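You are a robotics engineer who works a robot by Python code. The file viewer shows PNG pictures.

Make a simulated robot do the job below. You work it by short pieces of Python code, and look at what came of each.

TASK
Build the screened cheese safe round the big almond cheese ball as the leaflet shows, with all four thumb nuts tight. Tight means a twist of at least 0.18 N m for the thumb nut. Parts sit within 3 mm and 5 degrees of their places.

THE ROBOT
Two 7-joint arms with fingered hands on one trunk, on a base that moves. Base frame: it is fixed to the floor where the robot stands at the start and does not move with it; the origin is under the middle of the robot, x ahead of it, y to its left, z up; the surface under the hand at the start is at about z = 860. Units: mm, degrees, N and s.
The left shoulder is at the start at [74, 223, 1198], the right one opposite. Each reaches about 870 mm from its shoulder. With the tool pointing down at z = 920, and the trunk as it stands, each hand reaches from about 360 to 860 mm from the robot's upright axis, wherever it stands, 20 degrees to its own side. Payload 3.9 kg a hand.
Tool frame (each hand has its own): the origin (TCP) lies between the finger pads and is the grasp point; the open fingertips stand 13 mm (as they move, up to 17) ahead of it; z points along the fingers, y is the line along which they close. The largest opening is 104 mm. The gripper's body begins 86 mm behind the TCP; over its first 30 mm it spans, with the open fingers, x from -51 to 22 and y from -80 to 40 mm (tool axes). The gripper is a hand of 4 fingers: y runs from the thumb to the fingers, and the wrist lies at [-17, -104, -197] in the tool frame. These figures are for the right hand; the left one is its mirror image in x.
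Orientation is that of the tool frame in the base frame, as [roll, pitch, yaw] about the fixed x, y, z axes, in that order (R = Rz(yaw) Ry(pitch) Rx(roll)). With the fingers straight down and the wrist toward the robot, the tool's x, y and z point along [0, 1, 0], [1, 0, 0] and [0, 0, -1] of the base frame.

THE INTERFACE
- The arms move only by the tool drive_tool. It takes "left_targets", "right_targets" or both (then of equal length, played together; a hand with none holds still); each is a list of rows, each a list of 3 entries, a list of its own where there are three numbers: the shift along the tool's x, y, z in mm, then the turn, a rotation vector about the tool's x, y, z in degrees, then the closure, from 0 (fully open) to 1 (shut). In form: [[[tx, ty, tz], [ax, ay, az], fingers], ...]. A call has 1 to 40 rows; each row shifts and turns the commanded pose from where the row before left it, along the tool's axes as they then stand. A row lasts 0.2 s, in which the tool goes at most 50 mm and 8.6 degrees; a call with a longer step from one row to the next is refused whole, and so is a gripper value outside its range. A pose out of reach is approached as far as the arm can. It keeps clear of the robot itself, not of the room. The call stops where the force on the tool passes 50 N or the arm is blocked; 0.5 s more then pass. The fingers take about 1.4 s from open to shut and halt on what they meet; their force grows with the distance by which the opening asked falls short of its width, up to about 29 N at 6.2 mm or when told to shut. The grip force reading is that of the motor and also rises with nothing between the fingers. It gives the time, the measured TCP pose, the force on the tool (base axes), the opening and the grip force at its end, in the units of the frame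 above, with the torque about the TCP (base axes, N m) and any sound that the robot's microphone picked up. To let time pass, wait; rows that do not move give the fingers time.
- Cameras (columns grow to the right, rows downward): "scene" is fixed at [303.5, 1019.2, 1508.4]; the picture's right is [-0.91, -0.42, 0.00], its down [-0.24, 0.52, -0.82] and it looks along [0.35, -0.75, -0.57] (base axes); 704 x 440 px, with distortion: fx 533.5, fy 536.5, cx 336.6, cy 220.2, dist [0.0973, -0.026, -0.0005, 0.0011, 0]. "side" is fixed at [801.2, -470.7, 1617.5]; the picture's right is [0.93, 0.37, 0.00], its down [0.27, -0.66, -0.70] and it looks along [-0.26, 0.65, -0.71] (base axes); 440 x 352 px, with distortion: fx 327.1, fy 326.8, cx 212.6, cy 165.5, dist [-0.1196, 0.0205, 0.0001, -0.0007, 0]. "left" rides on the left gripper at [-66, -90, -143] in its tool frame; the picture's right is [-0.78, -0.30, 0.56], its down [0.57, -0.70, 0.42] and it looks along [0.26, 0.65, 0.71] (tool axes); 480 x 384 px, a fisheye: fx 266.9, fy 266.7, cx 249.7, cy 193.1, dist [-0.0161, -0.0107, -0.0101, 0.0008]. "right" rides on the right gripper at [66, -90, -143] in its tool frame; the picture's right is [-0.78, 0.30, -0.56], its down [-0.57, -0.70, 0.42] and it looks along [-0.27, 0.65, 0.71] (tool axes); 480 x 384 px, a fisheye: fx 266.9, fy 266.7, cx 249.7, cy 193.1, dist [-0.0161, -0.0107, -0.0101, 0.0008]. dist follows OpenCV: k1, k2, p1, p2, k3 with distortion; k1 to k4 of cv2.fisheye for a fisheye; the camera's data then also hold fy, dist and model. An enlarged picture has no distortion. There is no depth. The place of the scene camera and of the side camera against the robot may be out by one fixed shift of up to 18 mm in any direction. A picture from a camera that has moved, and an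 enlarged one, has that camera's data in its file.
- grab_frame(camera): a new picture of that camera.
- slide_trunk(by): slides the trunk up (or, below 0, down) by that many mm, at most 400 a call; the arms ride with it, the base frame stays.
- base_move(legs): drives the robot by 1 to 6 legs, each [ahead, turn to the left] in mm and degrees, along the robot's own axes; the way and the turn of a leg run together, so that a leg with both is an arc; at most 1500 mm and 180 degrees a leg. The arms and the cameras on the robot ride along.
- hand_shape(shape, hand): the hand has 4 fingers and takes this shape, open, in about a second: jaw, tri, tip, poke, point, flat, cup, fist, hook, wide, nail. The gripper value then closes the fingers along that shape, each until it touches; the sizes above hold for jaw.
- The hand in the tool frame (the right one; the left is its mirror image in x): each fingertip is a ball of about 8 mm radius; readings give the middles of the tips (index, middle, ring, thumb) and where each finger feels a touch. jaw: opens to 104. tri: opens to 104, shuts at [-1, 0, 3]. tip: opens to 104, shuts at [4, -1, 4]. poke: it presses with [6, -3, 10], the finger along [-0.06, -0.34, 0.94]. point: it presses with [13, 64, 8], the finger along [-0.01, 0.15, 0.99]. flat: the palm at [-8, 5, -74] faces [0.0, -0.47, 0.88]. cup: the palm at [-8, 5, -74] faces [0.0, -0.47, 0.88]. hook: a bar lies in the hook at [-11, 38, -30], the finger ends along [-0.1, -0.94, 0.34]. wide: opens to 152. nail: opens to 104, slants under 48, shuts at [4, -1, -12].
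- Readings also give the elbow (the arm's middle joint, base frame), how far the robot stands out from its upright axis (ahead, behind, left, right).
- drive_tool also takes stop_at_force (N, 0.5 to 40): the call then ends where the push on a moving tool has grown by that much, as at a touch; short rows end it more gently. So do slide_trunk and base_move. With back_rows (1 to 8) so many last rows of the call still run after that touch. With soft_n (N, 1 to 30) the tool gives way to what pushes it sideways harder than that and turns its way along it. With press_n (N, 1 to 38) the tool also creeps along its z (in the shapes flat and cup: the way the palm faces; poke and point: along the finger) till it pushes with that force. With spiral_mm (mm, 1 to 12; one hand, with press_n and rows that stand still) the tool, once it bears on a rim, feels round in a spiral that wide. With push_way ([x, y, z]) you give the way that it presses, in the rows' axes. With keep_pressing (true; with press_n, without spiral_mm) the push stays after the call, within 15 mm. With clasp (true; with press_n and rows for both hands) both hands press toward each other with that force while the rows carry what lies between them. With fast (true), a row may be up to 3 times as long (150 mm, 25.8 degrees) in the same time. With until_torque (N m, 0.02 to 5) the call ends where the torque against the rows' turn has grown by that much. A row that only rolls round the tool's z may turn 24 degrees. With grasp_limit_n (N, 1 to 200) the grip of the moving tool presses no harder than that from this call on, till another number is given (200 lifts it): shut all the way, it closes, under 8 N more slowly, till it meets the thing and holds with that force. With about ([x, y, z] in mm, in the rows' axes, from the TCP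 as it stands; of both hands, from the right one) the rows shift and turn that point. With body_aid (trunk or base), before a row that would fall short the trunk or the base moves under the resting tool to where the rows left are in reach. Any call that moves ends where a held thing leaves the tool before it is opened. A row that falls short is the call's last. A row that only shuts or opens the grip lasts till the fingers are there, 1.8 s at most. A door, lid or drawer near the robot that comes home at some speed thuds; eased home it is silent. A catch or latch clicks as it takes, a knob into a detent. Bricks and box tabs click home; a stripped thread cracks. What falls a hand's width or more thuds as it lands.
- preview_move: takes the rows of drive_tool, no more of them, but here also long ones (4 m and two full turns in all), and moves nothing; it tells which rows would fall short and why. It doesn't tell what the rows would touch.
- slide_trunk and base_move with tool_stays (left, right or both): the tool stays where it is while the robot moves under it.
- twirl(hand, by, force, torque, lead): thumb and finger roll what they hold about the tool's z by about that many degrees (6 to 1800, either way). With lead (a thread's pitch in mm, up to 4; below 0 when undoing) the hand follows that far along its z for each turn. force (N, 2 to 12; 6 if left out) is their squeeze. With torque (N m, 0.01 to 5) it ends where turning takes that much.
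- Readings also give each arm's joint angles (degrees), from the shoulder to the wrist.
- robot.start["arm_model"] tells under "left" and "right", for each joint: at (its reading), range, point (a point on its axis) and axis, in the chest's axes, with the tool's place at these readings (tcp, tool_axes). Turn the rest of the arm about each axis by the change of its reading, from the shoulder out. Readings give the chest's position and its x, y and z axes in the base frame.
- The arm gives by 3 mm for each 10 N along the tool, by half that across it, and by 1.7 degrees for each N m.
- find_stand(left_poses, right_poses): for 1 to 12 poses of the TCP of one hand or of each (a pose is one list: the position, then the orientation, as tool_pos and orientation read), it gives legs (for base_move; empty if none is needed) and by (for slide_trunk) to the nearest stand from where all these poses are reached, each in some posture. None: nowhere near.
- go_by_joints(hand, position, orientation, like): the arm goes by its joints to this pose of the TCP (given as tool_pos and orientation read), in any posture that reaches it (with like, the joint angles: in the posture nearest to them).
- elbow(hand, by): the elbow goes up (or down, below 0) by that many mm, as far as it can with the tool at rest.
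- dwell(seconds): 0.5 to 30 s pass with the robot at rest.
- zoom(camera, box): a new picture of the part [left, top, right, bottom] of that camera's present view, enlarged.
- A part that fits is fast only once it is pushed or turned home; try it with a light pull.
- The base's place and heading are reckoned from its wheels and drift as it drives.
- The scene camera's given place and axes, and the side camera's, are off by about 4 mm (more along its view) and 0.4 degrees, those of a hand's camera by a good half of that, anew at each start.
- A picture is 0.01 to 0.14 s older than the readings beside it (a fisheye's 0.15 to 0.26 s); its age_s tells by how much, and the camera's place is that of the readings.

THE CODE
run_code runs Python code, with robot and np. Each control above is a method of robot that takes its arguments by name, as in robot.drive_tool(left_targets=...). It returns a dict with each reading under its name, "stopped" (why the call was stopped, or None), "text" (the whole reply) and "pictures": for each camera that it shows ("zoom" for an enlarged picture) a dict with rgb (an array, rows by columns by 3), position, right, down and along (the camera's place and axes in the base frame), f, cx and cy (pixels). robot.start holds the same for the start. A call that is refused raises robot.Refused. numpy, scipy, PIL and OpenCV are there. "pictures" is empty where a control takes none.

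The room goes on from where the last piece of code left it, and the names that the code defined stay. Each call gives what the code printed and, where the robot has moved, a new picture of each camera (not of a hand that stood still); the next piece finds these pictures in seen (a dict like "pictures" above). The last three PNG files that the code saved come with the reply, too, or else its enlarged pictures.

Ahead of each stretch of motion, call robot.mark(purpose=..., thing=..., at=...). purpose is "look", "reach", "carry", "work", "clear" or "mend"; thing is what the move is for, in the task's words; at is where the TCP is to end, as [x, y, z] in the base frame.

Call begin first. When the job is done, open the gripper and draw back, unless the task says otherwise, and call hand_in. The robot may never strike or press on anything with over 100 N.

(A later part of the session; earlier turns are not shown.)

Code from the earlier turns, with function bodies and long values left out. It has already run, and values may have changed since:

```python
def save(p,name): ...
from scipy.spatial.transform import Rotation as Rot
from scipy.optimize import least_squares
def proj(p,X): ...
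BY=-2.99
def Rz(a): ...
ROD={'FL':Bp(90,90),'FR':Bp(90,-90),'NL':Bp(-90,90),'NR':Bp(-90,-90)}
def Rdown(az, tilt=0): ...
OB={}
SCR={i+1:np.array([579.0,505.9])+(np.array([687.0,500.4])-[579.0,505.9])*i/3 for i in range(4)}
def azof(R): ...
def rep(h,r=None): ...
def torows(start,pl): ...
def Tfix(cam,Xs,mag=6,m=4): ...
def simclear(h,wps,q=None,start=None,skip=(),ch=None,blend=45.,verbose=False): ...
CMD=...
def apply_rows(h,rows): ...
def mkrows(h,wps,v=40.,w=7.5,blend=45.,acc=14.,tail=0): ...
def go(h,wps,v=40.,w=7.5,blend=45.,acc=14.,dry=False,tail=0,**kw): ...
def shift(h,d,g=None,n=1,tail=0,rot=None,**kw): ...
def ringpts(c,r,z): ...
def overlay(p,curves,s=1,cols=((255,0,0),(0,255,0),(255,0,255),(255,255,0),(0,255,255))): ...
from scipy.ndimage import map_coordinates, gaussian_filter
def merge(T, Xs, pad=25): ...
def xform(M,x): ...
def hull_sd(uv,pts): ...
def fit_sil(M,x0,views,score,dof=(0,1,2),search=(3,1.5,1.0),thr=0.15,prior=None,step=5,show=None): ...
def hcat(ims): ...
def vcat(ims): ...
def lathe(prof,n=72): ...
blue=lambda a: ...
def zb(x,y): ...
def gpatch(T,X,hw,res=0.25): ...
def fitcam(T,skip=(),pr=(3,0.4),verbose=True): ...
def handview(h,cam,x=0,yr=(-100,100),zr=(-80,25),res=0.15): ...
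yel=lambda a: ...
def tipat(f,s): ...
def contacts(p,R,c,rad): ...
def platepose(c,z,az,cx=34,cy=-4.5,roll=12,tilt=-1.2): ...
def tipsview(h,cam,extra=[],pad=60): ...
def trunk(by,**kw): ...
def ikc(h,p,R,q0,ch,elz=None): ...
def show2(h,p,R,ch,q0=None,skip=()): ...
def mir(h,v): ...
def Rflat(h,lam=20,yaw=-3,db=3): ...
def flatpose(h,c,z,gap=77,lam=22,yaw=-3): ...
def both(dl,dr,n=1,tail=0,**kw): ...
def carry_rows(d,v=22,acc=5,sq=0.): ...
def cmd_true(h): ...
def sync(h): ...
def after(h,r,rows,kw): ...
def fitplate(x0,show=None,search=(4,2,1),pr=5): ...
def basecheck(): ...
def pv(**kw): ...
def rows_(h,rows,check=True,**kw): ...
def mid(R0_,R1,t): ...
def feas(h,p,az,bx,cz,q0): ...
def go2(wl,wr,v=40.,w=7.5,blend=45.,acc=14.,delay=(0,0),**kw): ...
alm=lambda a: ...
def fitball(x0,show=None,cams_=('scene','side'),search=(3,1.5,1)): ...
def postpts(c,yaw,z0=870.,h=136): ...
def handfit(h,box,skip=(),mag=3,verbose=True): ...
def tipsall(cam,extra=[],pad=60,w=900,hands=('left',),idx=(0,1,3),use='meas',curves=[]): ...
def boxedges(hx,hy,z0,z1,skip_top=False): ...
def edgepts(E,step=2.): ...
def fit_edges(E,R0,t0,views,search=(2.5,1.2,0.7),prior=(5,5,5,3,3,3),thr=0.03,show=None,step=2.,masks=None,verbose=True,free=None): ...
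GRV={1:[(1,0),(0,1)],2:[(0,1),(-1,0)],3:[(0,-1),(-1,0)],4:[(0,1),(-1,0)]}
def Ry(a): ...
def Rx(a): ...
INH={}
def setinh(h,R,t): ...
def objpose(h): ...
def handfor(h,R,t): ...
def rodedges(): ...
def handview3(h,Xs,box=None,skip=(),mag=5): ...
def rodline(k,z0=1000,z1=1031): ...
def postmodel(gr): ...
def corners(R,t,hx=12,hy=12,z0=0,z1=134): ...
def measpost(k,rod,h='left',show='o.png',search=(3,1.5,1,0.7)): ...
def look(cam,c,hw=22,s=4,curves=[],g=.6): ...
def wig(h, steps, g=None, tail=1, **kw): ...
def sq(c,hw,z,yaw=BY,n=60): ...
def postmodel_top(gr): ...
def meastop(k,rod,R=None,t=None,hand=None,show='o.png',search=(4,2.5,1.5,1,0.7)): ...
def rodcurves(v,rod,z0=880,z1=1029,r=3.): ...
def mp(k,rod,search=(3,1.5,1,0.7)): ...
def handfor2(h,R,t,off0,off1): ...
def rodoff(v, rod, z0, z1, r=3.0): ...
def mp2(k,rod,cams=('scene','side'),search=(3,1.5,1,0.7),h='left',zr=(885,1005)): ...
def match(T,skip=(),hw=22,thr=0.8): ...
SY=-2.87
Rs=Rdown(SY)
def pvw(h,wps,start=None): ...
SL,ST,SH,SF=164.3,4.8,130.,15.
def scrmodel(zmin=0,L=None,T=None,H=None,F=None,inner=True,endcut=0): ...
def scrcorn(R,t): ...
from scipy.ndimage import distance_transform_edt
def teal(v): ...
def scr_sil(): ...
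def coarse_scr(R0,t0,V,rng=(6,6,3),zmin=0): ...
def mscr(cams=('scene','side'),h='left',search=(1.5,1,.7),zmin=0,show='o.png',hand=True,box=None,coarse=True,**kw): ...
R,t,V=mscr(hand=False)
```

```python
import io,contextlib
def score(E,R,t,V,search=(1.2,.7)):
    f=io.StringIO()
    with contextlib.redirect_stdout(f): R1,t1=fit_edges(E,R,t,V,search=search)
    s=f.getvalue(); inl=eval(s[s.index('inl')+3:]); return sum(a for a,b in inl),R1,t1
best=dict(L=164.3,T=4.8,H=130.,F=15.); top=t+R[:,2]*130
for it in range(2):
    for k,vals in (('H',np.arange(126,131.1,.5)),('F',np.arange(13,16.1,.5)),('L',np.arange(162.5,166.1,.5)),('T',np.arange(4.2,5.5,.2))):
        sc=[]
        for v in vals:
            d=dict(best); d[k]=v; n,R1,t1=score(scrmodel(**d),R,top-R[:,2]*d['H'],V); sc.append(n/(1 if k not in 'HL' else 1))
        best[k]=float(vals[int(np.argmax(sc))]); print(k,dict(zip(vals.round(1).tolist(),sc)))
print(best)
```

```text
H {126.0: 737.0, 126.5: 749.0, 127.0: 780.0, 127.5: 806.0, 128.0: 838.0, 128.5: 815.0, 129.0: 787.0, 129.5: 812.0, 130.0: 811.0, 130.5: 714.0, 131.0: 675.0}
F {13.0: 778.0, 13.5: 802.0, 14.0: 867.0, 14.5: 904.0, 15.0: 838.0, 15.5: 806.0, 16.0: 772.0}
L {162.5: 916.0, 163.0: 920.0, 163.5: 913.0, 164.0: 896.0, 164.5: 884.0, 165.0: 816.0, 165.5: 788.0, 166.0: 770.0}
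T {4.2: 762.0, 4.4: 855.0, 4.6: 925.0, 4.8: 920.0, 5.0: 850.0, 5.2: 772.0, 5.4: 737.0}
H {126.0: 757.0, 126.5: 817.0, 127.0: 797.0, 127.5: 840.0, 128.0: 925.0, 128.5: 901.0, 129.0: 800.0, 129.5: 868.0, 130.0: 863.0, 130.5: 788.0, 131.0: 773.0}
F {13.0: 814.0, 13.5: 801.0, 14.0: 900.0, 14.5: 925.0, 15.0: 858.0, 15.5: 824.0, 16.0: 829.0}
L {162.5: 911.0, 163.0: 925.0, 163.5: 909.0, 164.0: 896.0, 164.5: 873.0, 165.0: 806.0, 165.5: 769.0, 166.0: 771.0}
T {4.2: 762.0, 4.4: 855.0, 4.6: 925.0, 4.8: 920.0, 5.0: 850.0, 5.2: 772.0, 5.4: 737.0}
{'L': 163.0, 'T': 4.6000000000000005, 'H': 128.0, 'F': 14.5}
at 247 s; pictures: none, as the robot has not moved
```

```python
SL,ST,SH,SF=163.4,4.7,128.2,14.4
def scrcorn(R,t): return np.array([t+R@[x,y,z] for x in(-4,4) for y in(-84,84) for z in(0,130)])
setinh('left',R,top-R[:,2]*SH)
R,t,V=mscr(hand=False,coarse=False,show=None); print(t+R[:,2]*SH, INH['left'][1])
PK={'FR':(4,0),'FL':(3,0),'NR':(2,-90),'NL':(1,-90)}; PP={}
def measposts(names=('FR','FL','NR','NL'),hand=None,Th=None,zlo=6):
    ims=[]
    for n in names:
        k,rot=PK[n]; R0_,t0_=PP.get(n,(Rz(BY+rot),np.r_[ROD[n][:2],874.]))
        Xs=corners(R0_,t0_); Vv=[merge(Tfix(c,Xs,m=6),Xs,30) for c in('scene','side')]
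        if hand: Vv.append(handview3(hand,Xs)[0])
        E=[(np.array([a[0],a[1],max(a[2],zlo)]),np.array([b[0],b[1],max(b[2],zlo)]),ns) for a,b,ns in postmodel_top(GRV[k])]
        R1,t1=fit_edges(E,R0_,t0_,Vv,search=(2,1.2,.7),verbose=False); PP[n]=(R1,t1)
        print(n,'foot',t1-ROD[n],'top',t1+R1[:,2]*134-ROD[n],'yaw %.2f'%(np.degrees(np.arctan2(R1[1,0],R1[0,0]))-rot))
measposts()
def groove(n,other):
    R1,t1=PP[n]; d=ROD[other]-ROD[n]; d/=np.linalg.norm(d); ax=R1[:,np.argmax(np.abs(d@R1))]; ax=ax*np.sign(ax@d)
    return t1+R1[:,2]*134+ax*9.5
ENDS={'near':('NR','NL'),'far':('FR','FL'),'left':('FL','NL'),'right':('FR','NR')}
def slotinfo(s):
    a,b=ENDS[s]; A_,B_=groove(a,b),groove(b,a); d=B_-A_
    return (A_+B_)/2,np.degrees(np.arctan2(d[1],d[0]))-90,np.linalg.norm(d)+5
for s in ENDS: print(s,slotinfo(s))
```

```text
origin [ 575.21  505.13 1015.09] rot [-0.6   1.88  0.35] inl [(495, 577), (434, 565)]
[ 579.41  506.49 1143.21] [  1.52  -3.43 124.92]
FR foot [  0.88  -0.52 873.71] top [   0.29    0.22 1007.71] yaw -2.79
FL foot [ -0.4    1.75 873.99] top [  -0.17    0.21 1007.98] yaw -3.97
NR foot [  0.07  -0.28 873.44] top [  -0.45    0.48 1007.43] yaw -2.59
NL foot [  0.48  -0.73 873.63] top [   0.08   -0.37 1007.63] yaw -2.73
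near (array([ 391.98,  267.65, 1007.52]), np.float64(-3.2360065279763575), np.float64(165.18138591336466))
far (array([ 571.89,  258.43, 1007.76]), np.float64(-2.782243801231914), np.float64(165.96233368043565))
left (array([ 486.71,  352.8 , 1007.83]), np.float64(87.25367156133444), np.float64(165.72500504038746))
right (array([ 477.27,  173.39, 1007.57]), np.float64(86.89805043109055), np.float64(166.75489573443642))
at 247 s; pictures: 1753_zoom.png, 1754_zoom.png, 1755_zoom.png
```

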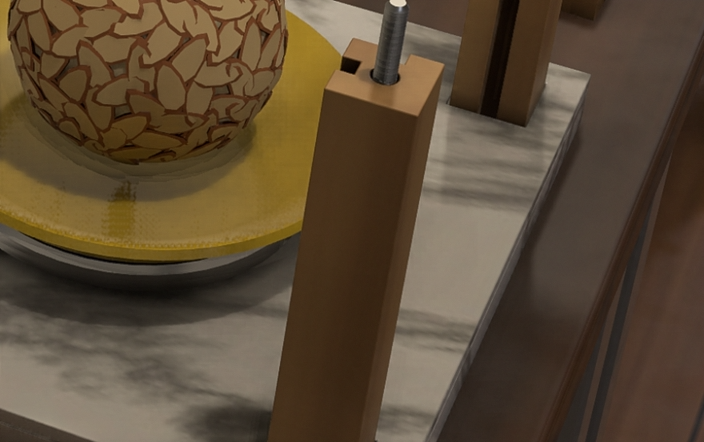

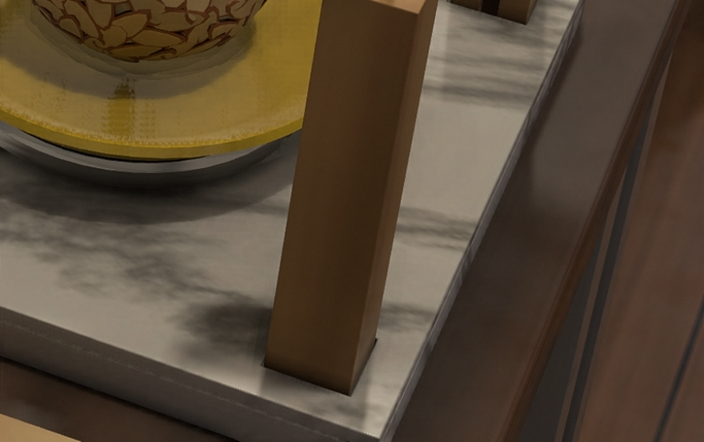

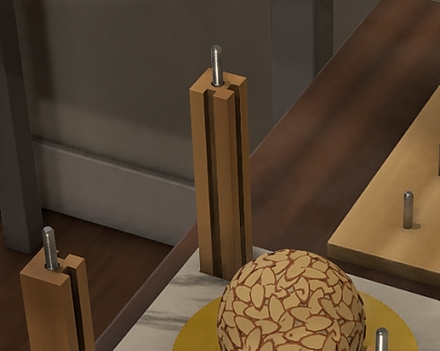

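```python
def slotpose(s,z,extra=0):
    c,yaw,L=slotinfo(s); 
    if s in('left','right'): yaw-=180
    return Rz(yaw+extra),np.r_[c[:2],z]
def screrr(s,R,t):
    a,b=ENDS[s]; Rs_,c=slotpose(s,0); o=[]
    for n,m in((a,b),(b,a)):
        g=groove(n,m); sg=np.sign((g-c)@R[:,1]); X=t+R@[0,sg*SL/2,0]; d=X-g
        print('  end',n,'across %.2f'%(d@Rs_[:,0]),'gap to groove bottom %.2f'%(2.5-sg*np.sign(R[:,1]@Rs_[:,1])*(d@Rs_[:,1])),'above top %.2f'%d[2])
    print('  across dir',Rs_[:2,0].round(2),'top centre minus slot',(t+R[:,2]*SH-c)[:2].round(2),'bottom',(t-c).round(2))
Rt,tt=slotpose('near',1012.)
ph,Rh=handfor('left',Rt,tt); p0,R0=CMD['left']; print(ph,azof(Rh),Rh[:,2]*57.3)
wps=[(p0+[-25,-22,22],R0,1.),(ph+[28,22,26],Rh,1.),(ph+[0,0,23],Rh,1.),(ph,Rh,1.)]
go('left',wps,blend=14,v=35,dry=True)
go('left',wps,blend=14,v=35,tail=3)
R,t,V=mscr(); screrr('near',R,t)
```

```text
[ 391.09  264.81 1136.94] -6.476326628315064 [  1.89   0.43 -57.27]
12 rows; every row is in reach
left t 250.0 pos [ 390.8  265.5 1138.4] az -6.52 zax [1.77 0.5 ] F [-0.4, -0.9, -1.3] T [0.0, -0.02, 0.01] w 2.1 gf 14.5 stop None
   q [16.8, 99.5, -61.7, 140.1, 8.0, -40.6, 87.3] el [76.7, 510.7, 1504.4] chest [-36.3, 0.6, 1475.6] tips [[-7.5, 7.8, 2.8], [11.0, 6.4, 4.3], [30.3, -4.8, -63.0], [0.1, -9.7, 2.5]]
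   > left_mean force: [-0.07, 0.44, 0.17]
   > left_touch: [[-7.9, 1.9, 2.8], [11.6, 1.0, 4.3], -, [0.4, -3.2, 2.6]]
   > right_mean force: [-0.18, 0.05, -0.06]
   > left joints allow a turn about the tool's z of: [30.0, -100.0]
   > stops so far: 1, the hardest at 57 N
   cmd [ 391.09  264.81 1136.94] meas-cmd [-0.29  0.69  1.46]
cam fit [-0.89  0.55  0.17 -0.26 -0.12 -0.1 ] n 21 inl 19 med 0.15
origin [ 389.97  267.75 1013.28] rot [ 0.22  0.37 -2.81] inl [(504, 590), (380, 489), (286, 455)]
  end NR across -1.40 gap to groove bottom 0.88 above top 5.57
  end NL across -2.61 gap to groove bottom 0.91 above top 5.94
  across dir [ 1.   -0.06] top centre minus slot [-1.2  -0.44] bottom [  -2.      0.1  1013.28]
at 250 s; pictures: scene, left, side, o.png
```

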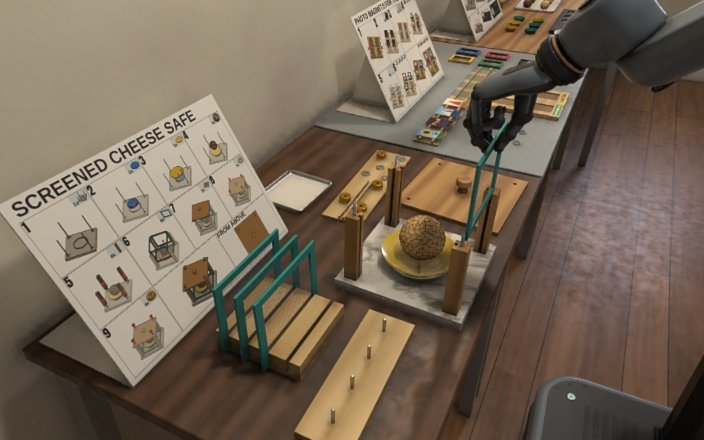

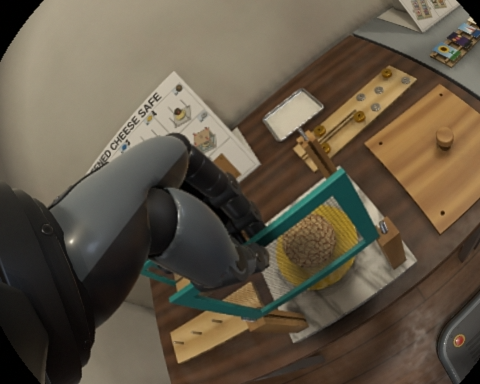

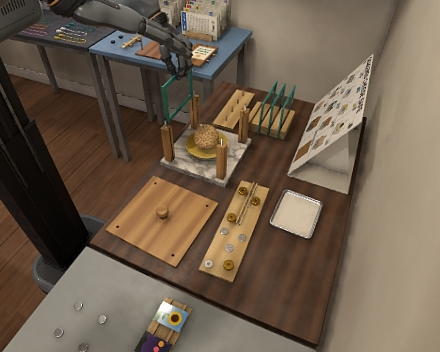

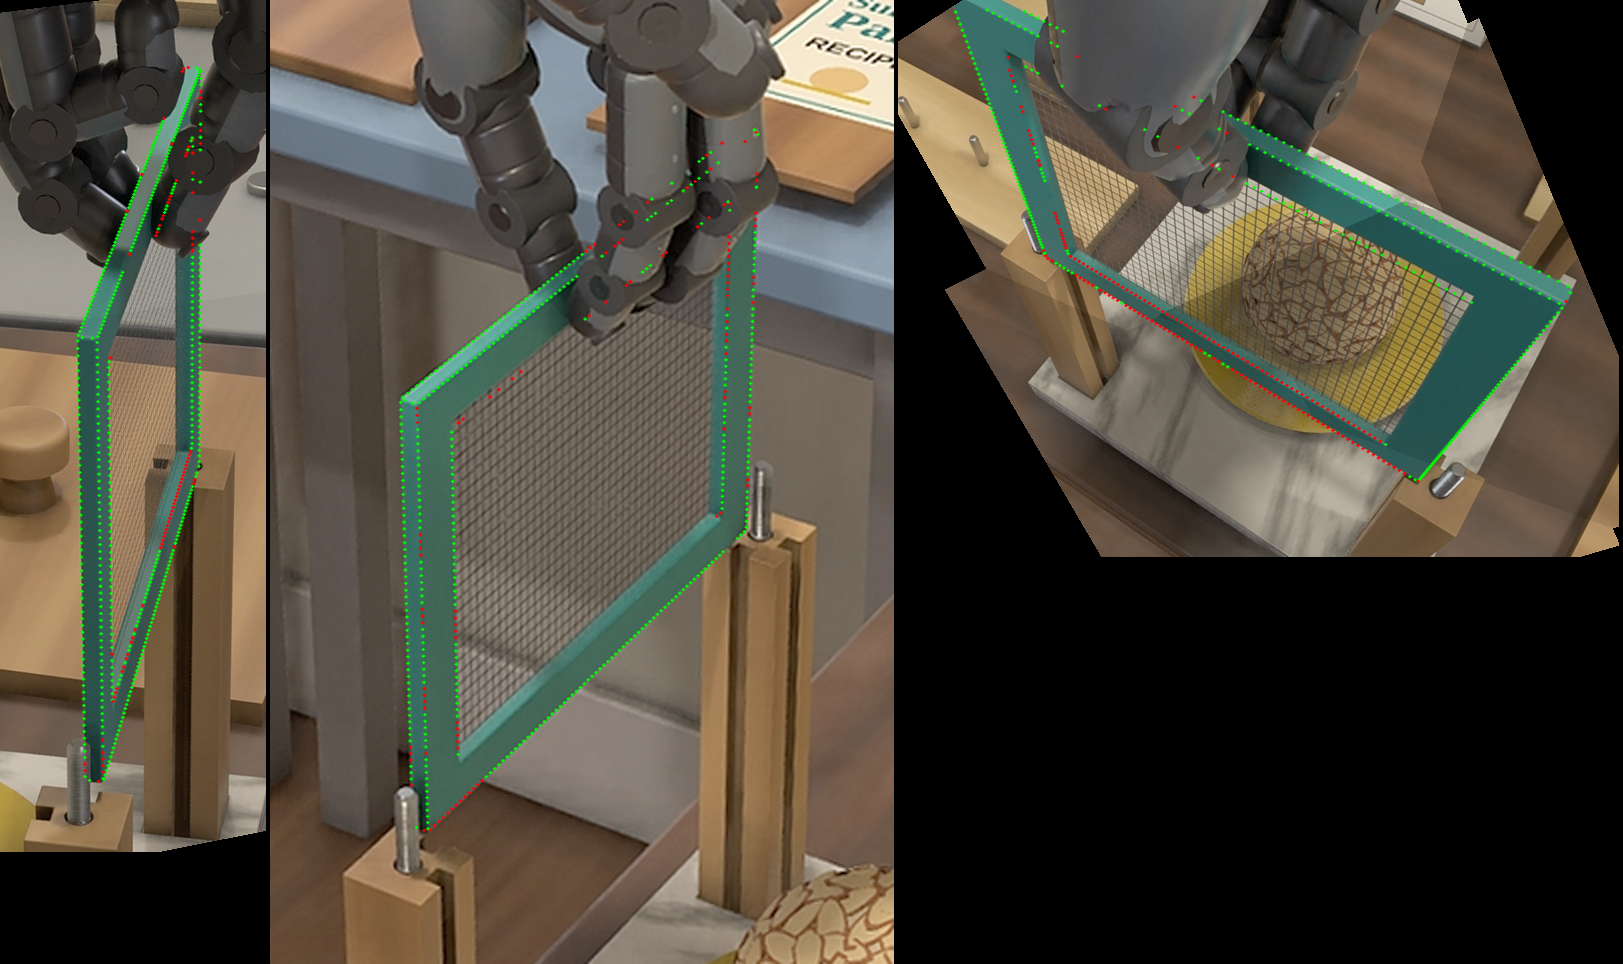

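```python
Rt,tt=slotpose('near',1009.2)
ph,Rh=handfor('left',Rt,tt); p0,R0=CMD['left']
rows_('left',torows(CMD['left'],[(p0+(ph-p0)*[1,1,.4],Rh,1.),(ph,Rh,1.)])+[[[0,0,0],[0,0,0],1.]]*3)
R,t,V=mscr(coarse=False,search=(2.5,1.5,1,.7)); screrr('near',R,t)
```

```text
left t 251.1 pos [ 392.6  267.3 1133.8] az -7.01 zax [2.03 0.15] F [0.6, 0.4, 0.2] T [0.02, 0.0, 0.02] w 2.1 gf 13.8 stop None
   q [16.2, 99.1, -61.8, 139.0, 6.7, -39.3, 87.7] el [72.1, 507.1, 1500.9] chest [-35.8, 1.0, 1475.6] tips [[-7.5, 7.8, 2.8], [11.0, 6.4, 4.3], [30.3, -4.8, -63.0], [0.1, -9.7, 2.5]]
   > left_mean force: [-0.09, 0.23, 0.0]
   > left_touch: [[-7.7, 2.3, 3.2], [10.7, 0.8, 4.3], -, [0.4, -3.0, 3.4]]
   > right_mean force: [0.13, -0.19, 0.44]
   > left joints allow a turn about the tool's z of: [30.0, -100.0]
   > stops so far: 1, the hardest at 57 N
   cmd [ 392.3   265.23 1132.88] meas-cmd [0.3  2.07 0.92]
cam fit [-0.5  -0.15  1.14 -0.33 -0.09 -0.14] n 20 inl 19 med 0.15
origin [ 391.71  268.08 1008.4 ] rot [-0.11  0.2  -3.28] inl [(462, 581), (385, 492), (281, 454)]
  end NR across -0.35 gap to groove bottom 1.31 above top 1.17
  end NL across -0.23 gap to groove bottom 0.47 above top 0.59
  across dir [ 1.   -0.06] top centre minus slot [0.19 0.65] bottom [  -0.27    0.43 1008.4 ]
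at 251 s; pictures: scene, left, side, o.png
```

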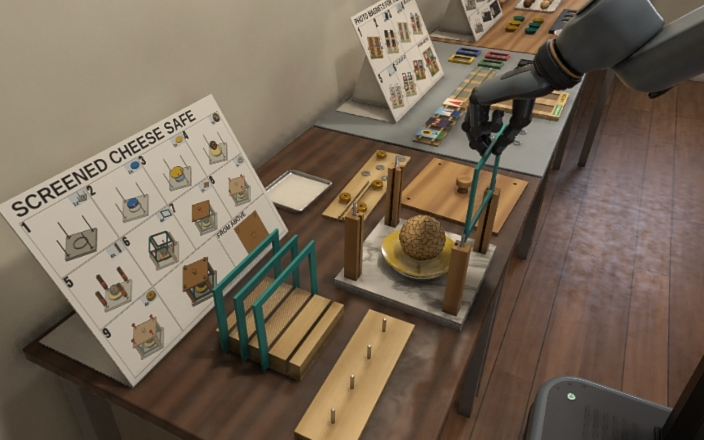

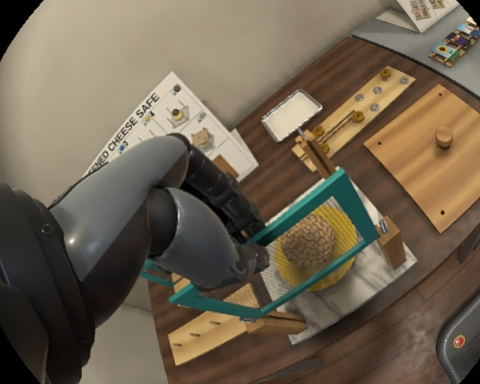

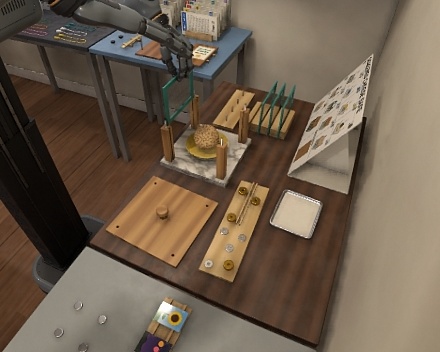

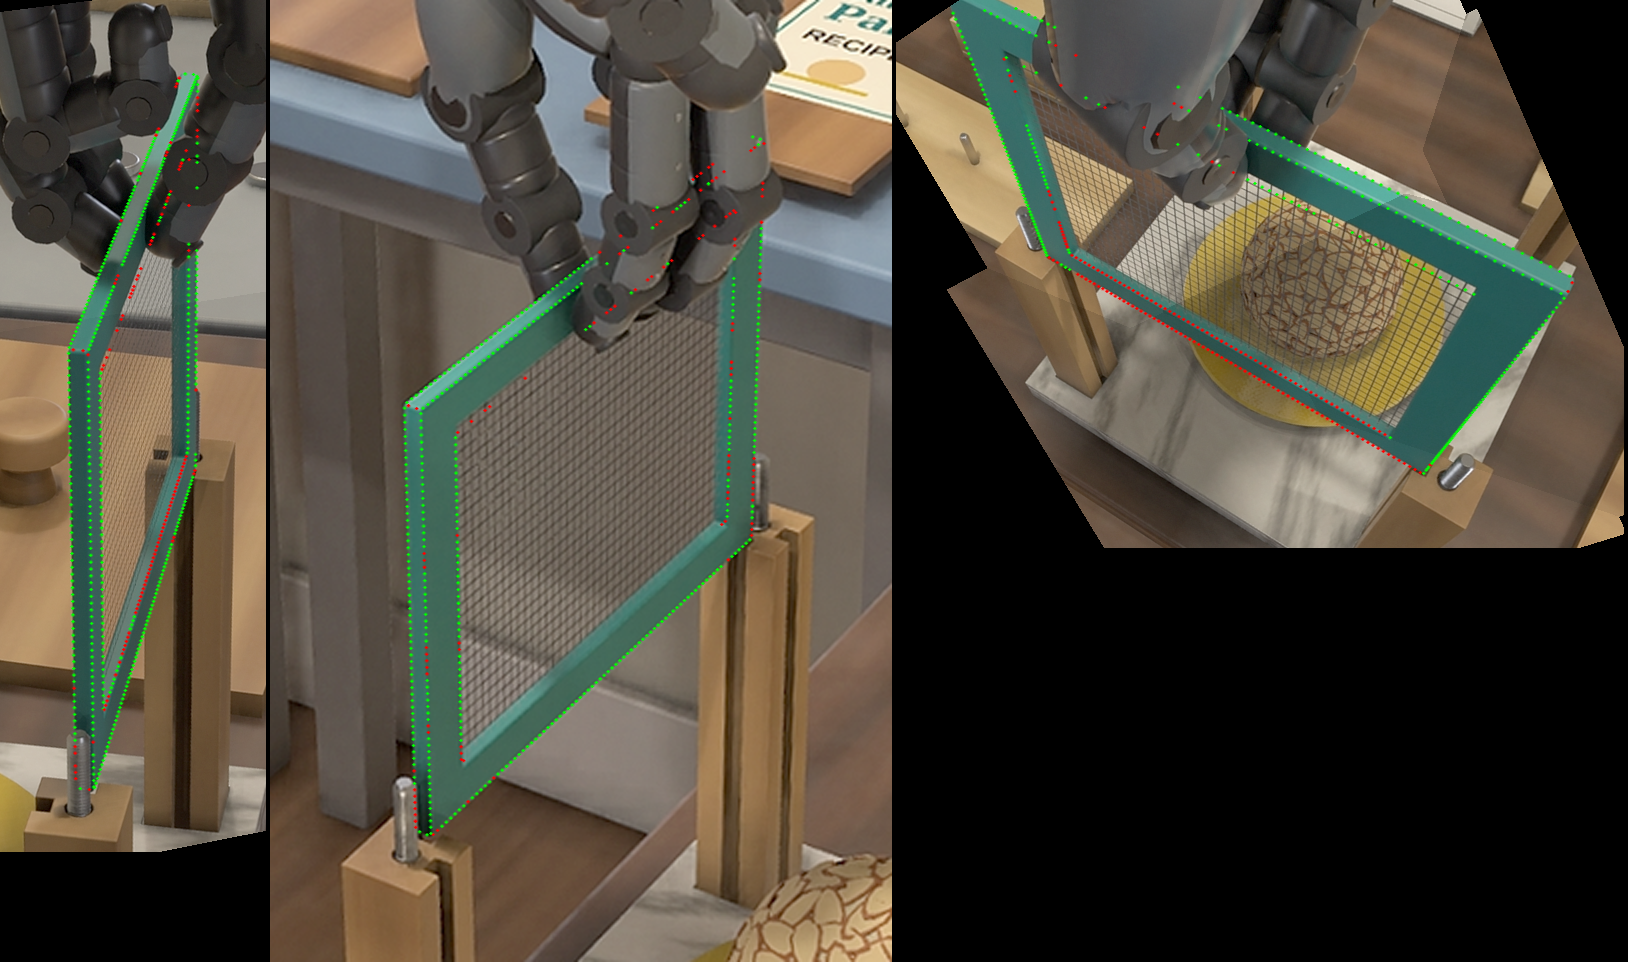

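```python
shift('left',[0.2,-0.35,0])
r=trunk(-131,stop_at_force=3); print(sync('left'),sync('right')); rep('left')
R,t=objpose('left'); print(t)
R,t,V=mscr(coarse=False,search=(3,1.5,1,.7),hand=False,endcut=6); screrr('near',R,t)
```

```text
left t 251.4 pos [ 392.6  267.3 1133.8] az -7.01 zax [2.03 0.15] F [0.1, -1.1, -1.1] T [0.0, 0.01, 0.02] w 2.1 gf 13.9 stop None
   q [16.2, 99.1, -61.8, 139.0, 6.7, -39.3, 87.7] el [72.1, 507.1, 1500.9] chest [-35.8, 1.0, 1475.6] tips [[-7.5, 7.8, 2.8], [11.0, 6.4, 4.3], [30.3, -4.8, -63.0], [0.1, -9.7, 2.5]]
   > left_touch: [[-7.9, 3.1, 2.4], [10.6, 0.9, 3.6], -, [1.0, -3.3, 3.4]]
   > left joints allow a turn about the tool's z of: [30.0, -100.0]
   > stops so far: 1, the hardest at 57 N
   cmd [ 392.5   264.88 1132.88] meas-cmd [0.1  2.42 0.92]
trunk -128.5999999999999 None
[ 392.31  265.04 1002.54] [ 475.83  -60.25 1209.26]
left t 260.1 pos [ 391.3  265.6 1003.3] az -7.02 zax [2.05 0.25] F [-0.5, -0.3, 1.1] T [0.0, -0.02, -0.02] w 0.1 gf 14.1 stop None
   q [17.5, 98.7, -63.5, 138.6, 6.0, -39.4, 88.1] el [76.1, 511.7, 1369.9] chest [-34.3, -0.3, 1347.0] tips [[-7.5, 7.9, 3.7], [11.0, 6.4, 4.3], [29.7, -3.7, -64.1], [0.1, -9.7, 2.5]]
   > left_touch: [[-7.9, 2.4, 4.4], [11.0, 0.8, 4.3], -, [0.8, -3.0, 3.3]]
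   > stops so far: 1, the hardest at 57 N
[391.73 267.82 878.06]
origin [391.68 261.42 878.09] rot [ 0.08  0.39 -3.15] inl [(201, 321), (180, 270)]
  end NR across 0.18 gap to groove bottom -5.34 above top -129.41
  end NL across -0.07 gap to groove bottom 7.12 above top -129.45
  across dir [ 1.   -0.06] top centre minus slot [ 0.56 -6.45] bottom [ -0.3   -6.23 878.09]
at 260 s; pictures: scene, right, left, side, o.png
```

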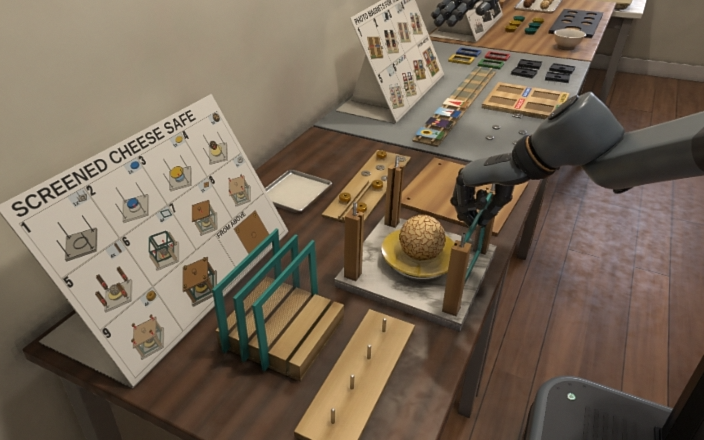

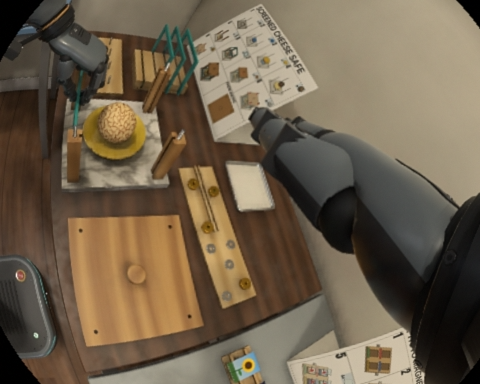

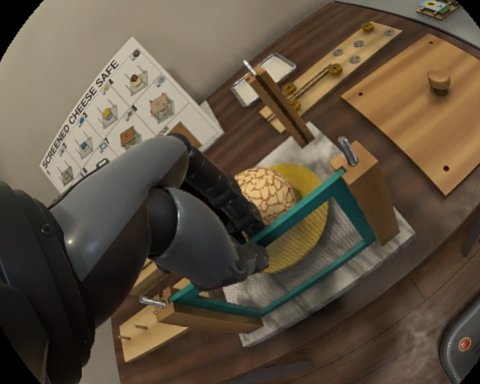

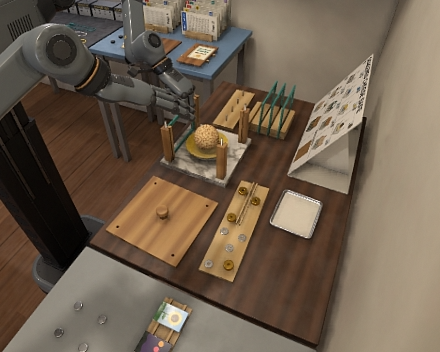

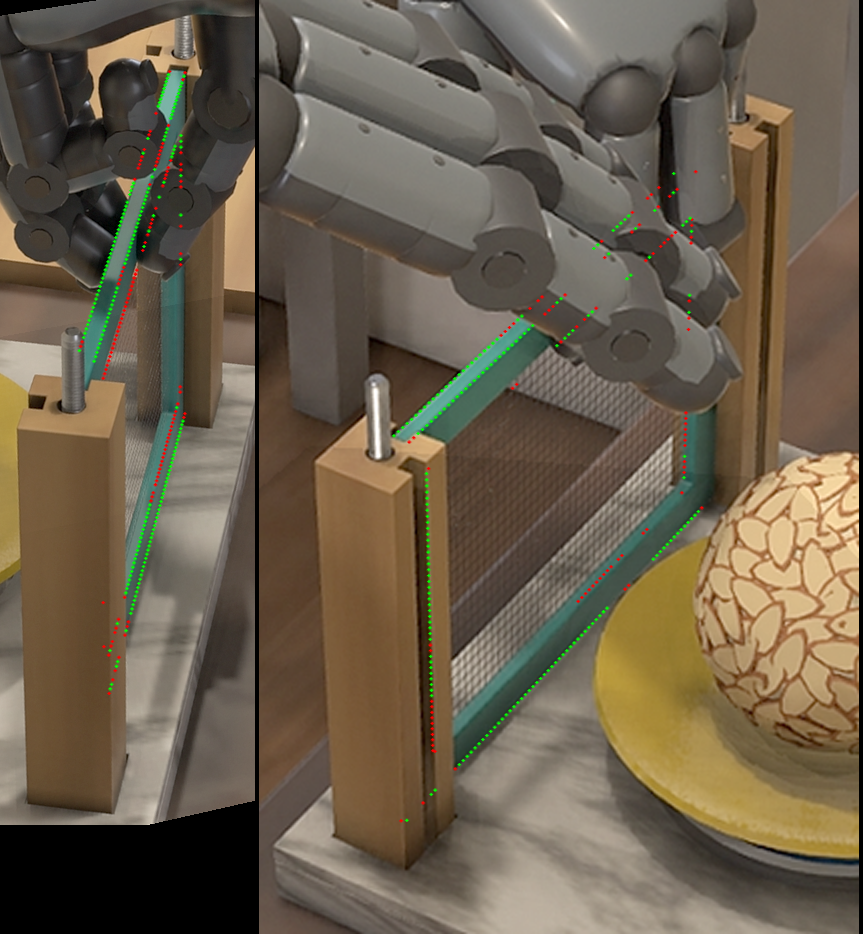

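```python
def rackpose(k,show=None):
    R=Rz(SY); t=np.r_[SCR[k],865.8]; Xs=scrcorn(R,t)
    V=[merge(Tfix(c,Xs,m=6),Xs,30) for c in('scene','side')]
    R,t=fit_edges(scrmodel(zmin=32),R,t,V,search=(2.5,1.2,.7),show=show); top=t+R[:,2]*SH; print('top',top); return R,t,top
R2,t2,top=rackpose(2)
robot.mark(purpose='clear',thing='screen (near)',at=[430,300,1060])
rows_('left',[[[0,0,0],[0,0,0],0.86]])
p0,R0=CMD['left']
pk=np.r_[top[:2]+[-1.0,-2.5],992.]
wps=[(p0+[1,0,26],R0,0.86),(p0+[50,40,58],Rs,0.86),(pk+[0,0,68],Rs,0.86),(pk+[0,0,16],Rs,0.86)]
simclear('left',wps,skip=('scr2',),blend=30)
robot.mark(purpose='reach',thing='second screen',at=[float(x) for x in pk])
go('left',wps,blend=30)
shift('left',[0,0,-16],n=4,stop_at_force=3,tail=1)
ex=[[615,480,994],[615,530,975],[651,504,994]]
save(hcat([tipsall('scene',ex,w=700),tipsall('side',ex,w=700)]),'o.png')
```

```text
origin [616.73 504.93 865.7 ] rot [-0.12 -0.69 -3.02] inl [(160, 248), (146, 216)]
top [615.21 505.28 993.89]
left t 261.5 pos [ 391.9  265.7 1003.8] az -7.01 zax [2.03 0.15] F [-0.4, -0.6, 0.0] T [0.03, -0.03, -0.03] w 15.3 gf 0.1 stop None
   q [17.4, 98.6, -63.5, 138.5, 5.9, -39.3, 88.1] el [76.1, 511.7, 1369.9] chest [-34.3, -0.1, 1347.0] tips [[-8.2, 15.1, 4.2], [10.7, 15.1, 3.7], [29.0, -6.8, -55.6], [0.2, -16.3, 2.9]]
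   > left_mean force: [-0.07, -0.13, 0.51]
   > right_mean force: [0.14, 0.25, 0.1]
   > left joints allow a turn about the tool's z of: [30.0, -100.0]
   > stops so far: 1, the hardest at 57 N
   cmd [ 392.31  265.04 1002.54] meas-cmd [-0.41  0.66  1.26]
 clear [(63, 'scr3', 'knuck', [614.0, 503.0, 1008.0]), (69, 'rodNL', 'knuck', [392.0, 265.0, 1014.0]), (73, 'scr4', 'knuck', [614.0, 503.0, 1008.0])] 
  end q [ 45.  77. -62.  76.  84. -33.   9.] el [ 179.  479. 1316.] margins [84. 43. 84.  3. 79. 76. 84.]
left t 264.6 pos [ 615.   504.3 1007.3] az -2.90 zax [0.01 0.2 ] F [0.3, 0.3, -0.7] T [0.01, -0.01, -0.01] w 15.4 gf 0.0 stop None
   q [43.0, 76.0, -59.2, 75.8, 82.6, -34.1, 8.5] el [177.8, 479.0, 1312.5] chest [-34.1, -0.1, 1347.0] tips [[-8.2, 15.1, 4.2], [10.7, 15.1, 3.7], [29.9, -6.8, -53.6], [0.2, -16.3, 2.9]]
   > left joints allow a turn about the tool's z of: [0.0, -120.0]
   > stops so far: 1, the hardest at 57 N
   cmd [ 614.21  502.78 1008.  ] meas-cmd [ 0.79  1.52 -0.7 ]
left t 266.0 pos [613.7 503.7 991.2] az -2.90 zax [0.11 0.19] F [-0.5, 0.1, -0.2] T [0.02, -0.05, 0.02] w 15.2 gf 0.0 stop None
   q [43.6, 74.8, -61.8, 74.1, 83.1, -31.9, 8.3] el [179.9, 476.7, 1309.3] chest [-34.8, 0.0, 1346.2] tips [[-8.2, 15.1, 4.2], [10.7, 15.1, 3.7], [29.9, -6.8, -53.6], [0.2, -16.3, 2.9]]
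   > left_touch: [-, [11.1, 38.2, -2.6], -, -]
   > left joints allow a turn about the tool's z of: [0.0, 0.0]
   > stops so far: 1, the hardest at 57 N
   cmd [614.21 502.78 992.  ] meas-cmd [-0.51  0.92 -0.8 ]
at 266 s; pictures: scene, left, side, o.png
```

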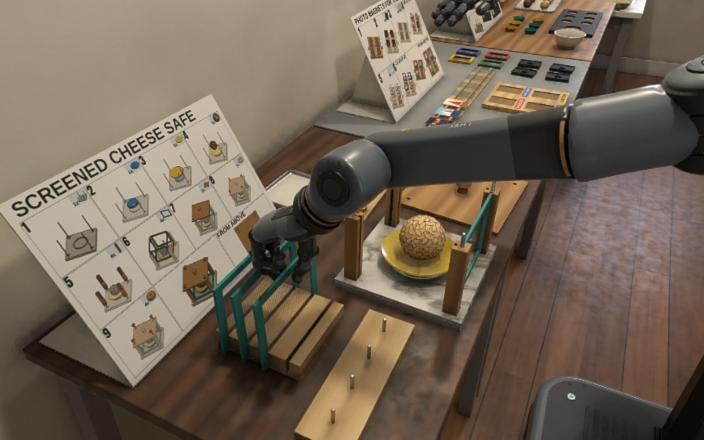

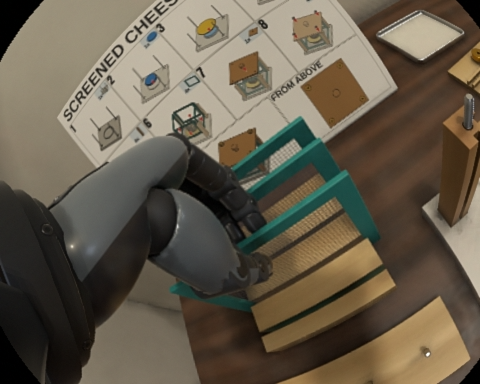

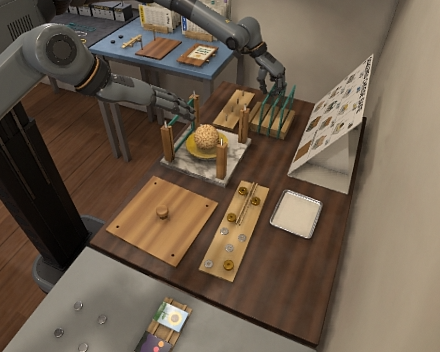

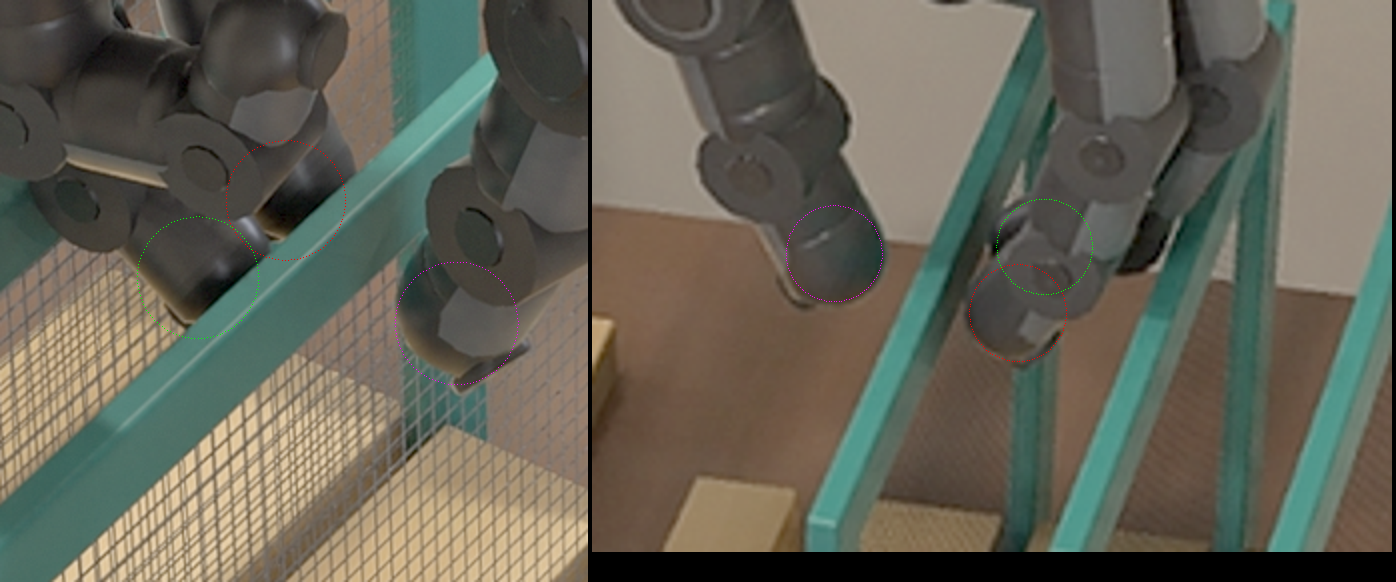

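```python
rows_('left',[[[0,0,0],[0,0,0],1.0]],grasp_limit_n=14)
INH1=(Rdown(-6.5).T@Rz(-3.24)@np.eye(3),None)
Rh1=Rot.from_rotvec(np.radians([0.3,-1.9,0])).as_matrix()@Rdown(-6.8); Ri=Rh1.T@Rz(-3.24); ti=Rh1.T@np.array([0.3,2.6,-125.8])
INH['left']=(Ri,ti); del OB['scr2']
measposts(('FR','FL'))
Rt,tt=slotpose('far',1013.)
ph,Rh=handfor('left',Rt,tt); p0,R0=CMD['left']; print(ph,azof(Rh),Rh[:,2]*57.3)
wps=[(p0+[0,0,50],R0,1.),(p0+[-3,-5,178],R0,1.),(ph+[0,0,31],Rh,1.),(ph,Rh,1.)]
robot.mark(purpose='carry',thing='second screen to the far slot',at=[float(x) for x in ph-[0,0,135]])
go('left',wps,blend=22,v=40,tail=3)
R,t,V=mscr(); screrr('far',R,t)
```

```text
left t 267.1 pos [614.  503.7 990.9] az -2.90 zax [0.01 0.2 ] F [0.8, 0.3, 0.1] T [0.03, 0.0, -0.05] w 1.1 gf 14.0 stop None
   q [43.7, 74.8, -61.8, 74.1, 83.1, -31.9, 8.2] el [179.9, 476.7, 1309.3] chest [-34.4, 0.1, 1346.2] tips [[-7.3, 7.4, 3.6], [10.6, 6.2, 4.3], [29.8, -7.0, -55.7], [-0.1, -9.9, 3.5]]
   > left_mean force: [0.13, -0.18, 0.05]
   > left_touch: [[-7.6, 0.4, 4.4], [11.8, 1.2, 4.2], -, [-0.3, -3.6, 3.7]]
   > right_mean force: [-0.04, -0.03, 0.45]
   > left joints allow a turn about the tool's z of: [0.0, 0.0]
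   > stops so far: 1, the hardest at 57 N
   cmd [614.21 502.78 992.  ] meas-cmd [-0.21  0.92 -1.1 ]
FR foot [  0.96  -0.7  873.69] top [   0.18    0.42 1007.68] yaw -2.80
FL foot [  0.39  -0.16 873.9 ] top [  -0.07    0.07 1007.9 ] yaw -3.63
[ 571.63  255.85 1138.8 ] -6.4501885366641565 [  1.9    0.31 -57.27]
left t 270.8 pos [ 572.7  256.9 1138.1] az -6.71 zax [1.64 0.21] F [0.5, 0.0, 0.1] T [0.01, 0.01, -0.03] w 0.2 gf 14.4 stop None
   q [53.4, 82.7, -59.4, 118.7, 56.2, -54.7, 53.8] el [174.6, 484.2, 1356.6] chest [-34.7, 0.4, 1344.1] tips [[-7.4, 8.0, 4.1], [11.2, 5.8, 3.8], [29.4, -4.2, -64.7], [-0.2, -9.9, 3.1]]
   > left_mean force: [0.14, -0.02, -0.5]
   > left_touch: [[-7.9, 3.1, 2.7], [10.9, 0.8, 4.0], -, [-0.1, -2.8, 2.9]]
   > right_mean force: [-0.17, 0.06, 0.22]
   > left joints allow a turn about the tool's z of: [200.0, -130.0]
   > stops so far: 1, the hardest at 57 N
   cmd [ 571.63  255.85 1138.8 ] meas-cmd [ 1.07  1.05 -0.7 ]
cam fit [ 1.45 -1.42  1.36 -0.21 -0.   -0.02] n 20 inl 17 med 0.16
origin [ 571.51  255.76 1012.73] rot [-0.83  0.86 -2.67] inl [(399, 505), (369, 507), (349, 447)]
  end FR across 0.06 gap to groove bottom -1.59 above top 6.30
  end FL across -0.59 gap to groove bottom 3.84 above top 3.63
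  across dir [ 1.   -0.05] top centre minus slot [ 1.6  -0.94] bottom [  -0.4    -2.7  1012.73]
at 271 s; pictures: scene, left, side, o.png
```

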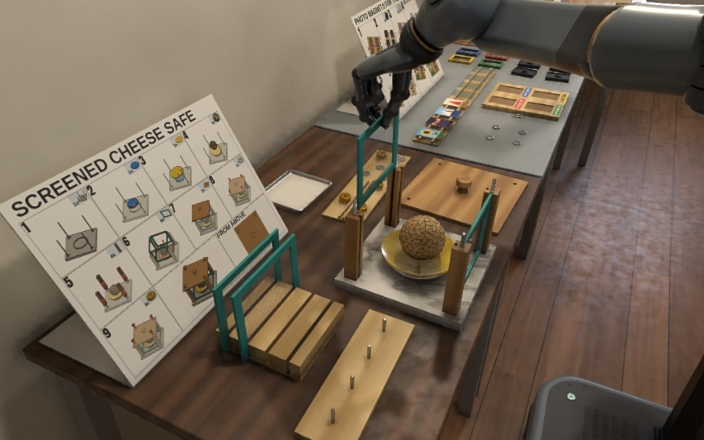

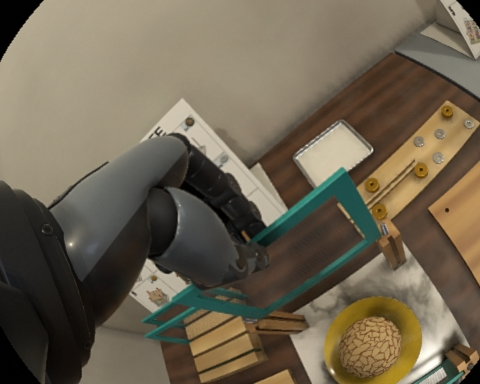

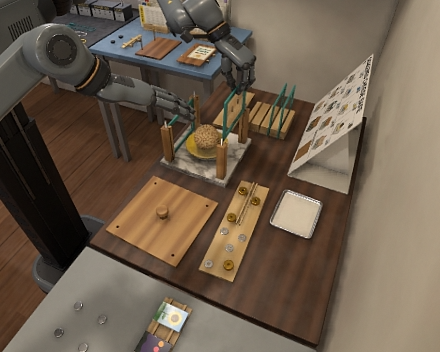

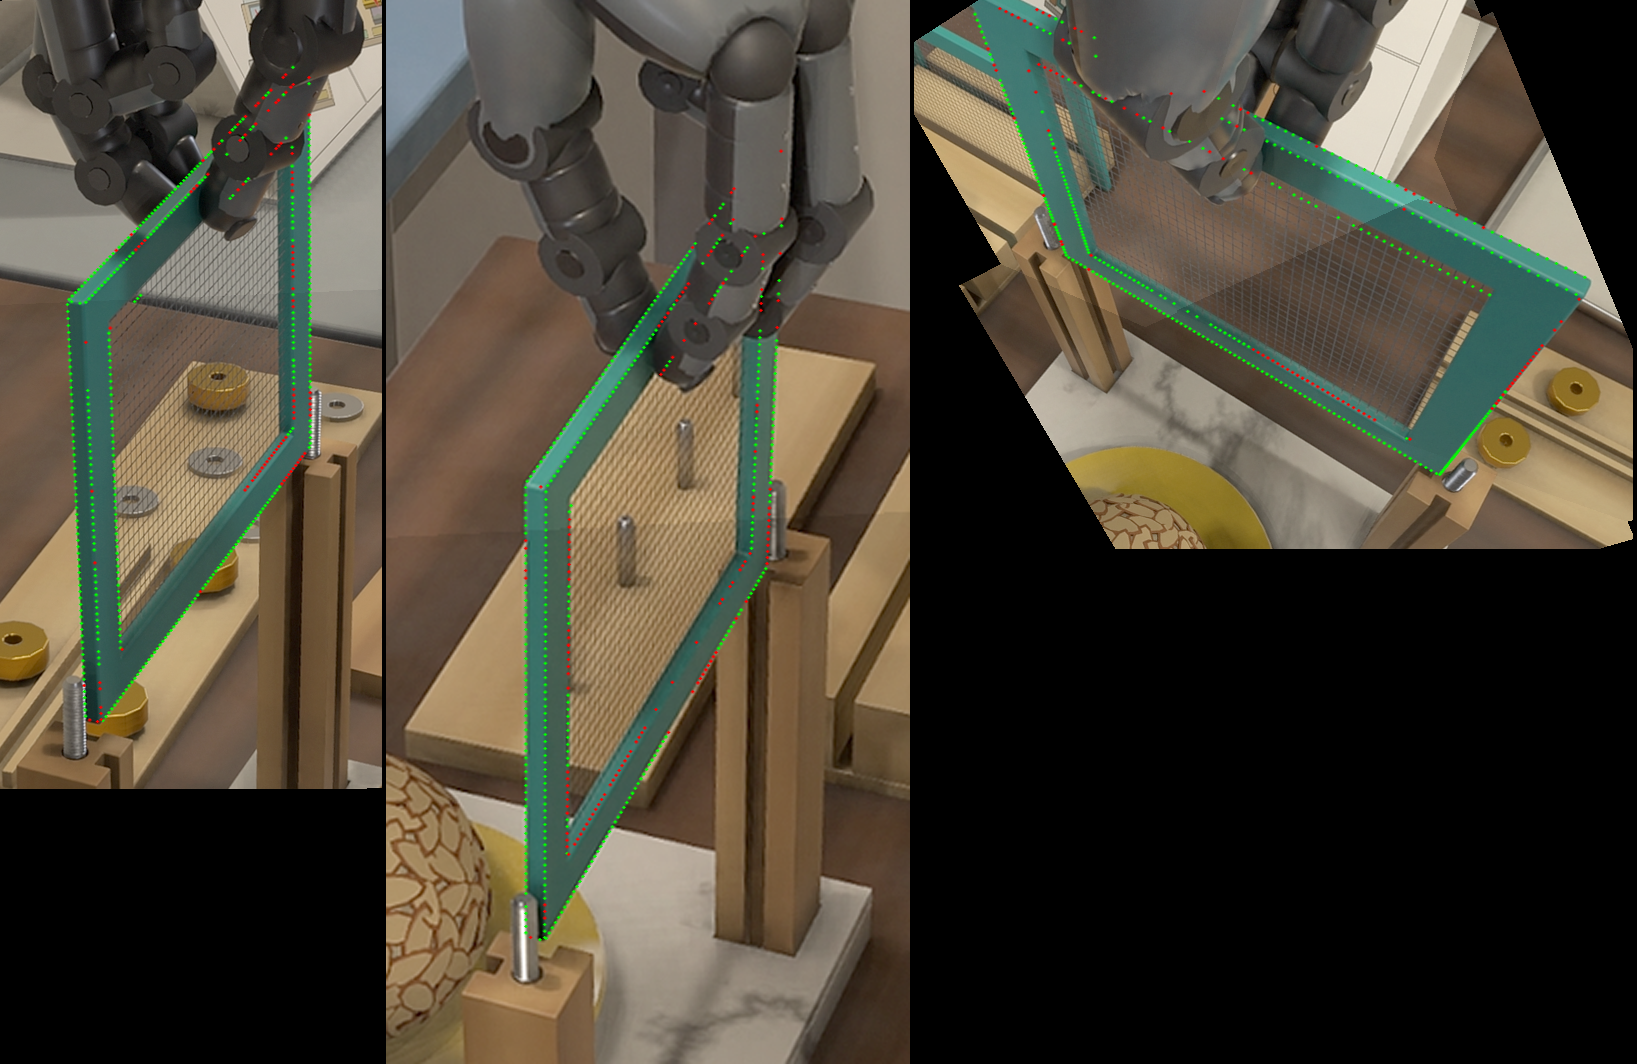

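```python
def approach(s,z=1009.3):
    Rt,tt=slotpose(s,z); ph,Rh=handfor('left',Rt,tt); p0,R0=CMD['left']
    rows_('left',torows(CMD['left'],[(p0+(ph-p0)*[1,1,.3],Rh,1.),(ph,Rh,1.)])+[[[0,0,0],[0,0,0],1.]]*3)
    R,t,V=mscr(coarse=False,search=(2.5,1.5,1,.7)); screrr(s,R,t); return R,t
R,t=approach('far')
```

```text
left t 271.9 pos [ 570.7  257.6 1133.9] az -6.46 zax [2.93 0.98] F [0.9, -0.8, 0.1] T [0.0, 0.0, 0.02] w 0.2 gf 13.9 stop None
   q [52.2, 83.3, -59.6, 119.8, 53.1, -53.9, 55.5] el [168.9, 484.8, 1354.7] chest [-34.8, 0.3, 1344.1] tips [[-7.4, 8.0, 4.1], [11.2, 5.8, 3.8], [29.4, -4.2, -64.7], [-0.2, -9.9, 3.1]]
   > left_mean force: [0.21, -0.27, -0.53]
   > left_touch: [[-8.2, 2.7, 3.3], [10.2, 0.2, 3.9], -, [0.3, -3.2, 2.9]]
   > right_mean force: [0.07, -0.04, -0.24]
   > left joints allow a turn about the tool's z of: [200.0, -130.0]
   > stops so far: 1, the hardest at 57 N
   cmd [ 570.06  256.83 1135.35] meas-cmd [ 0.64  0.77 -1.45]
cam fit [ 1.46 -0.45  2.6  -0.3   0.2  -0.12] n 16 inl 13 med 0.15
origin [ 572.36  258.29 1009.56] rot [-0.17 -0.49 -2.6 ] inl [(391, 501), (352, 508), (237, 436)]
  end FR across 0.85 gap to groove bottom 0.98 above top 2.20
  end FL across 0.05 gap to groove bottom 1.26 above top 1.40
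  across dir [ 1.   -0.05] top centre minus slot [-0.64  0.27] bottom [   0.44   -0.16 1009.56]
at 272 s; pictures: scene, left, side, o.png
```

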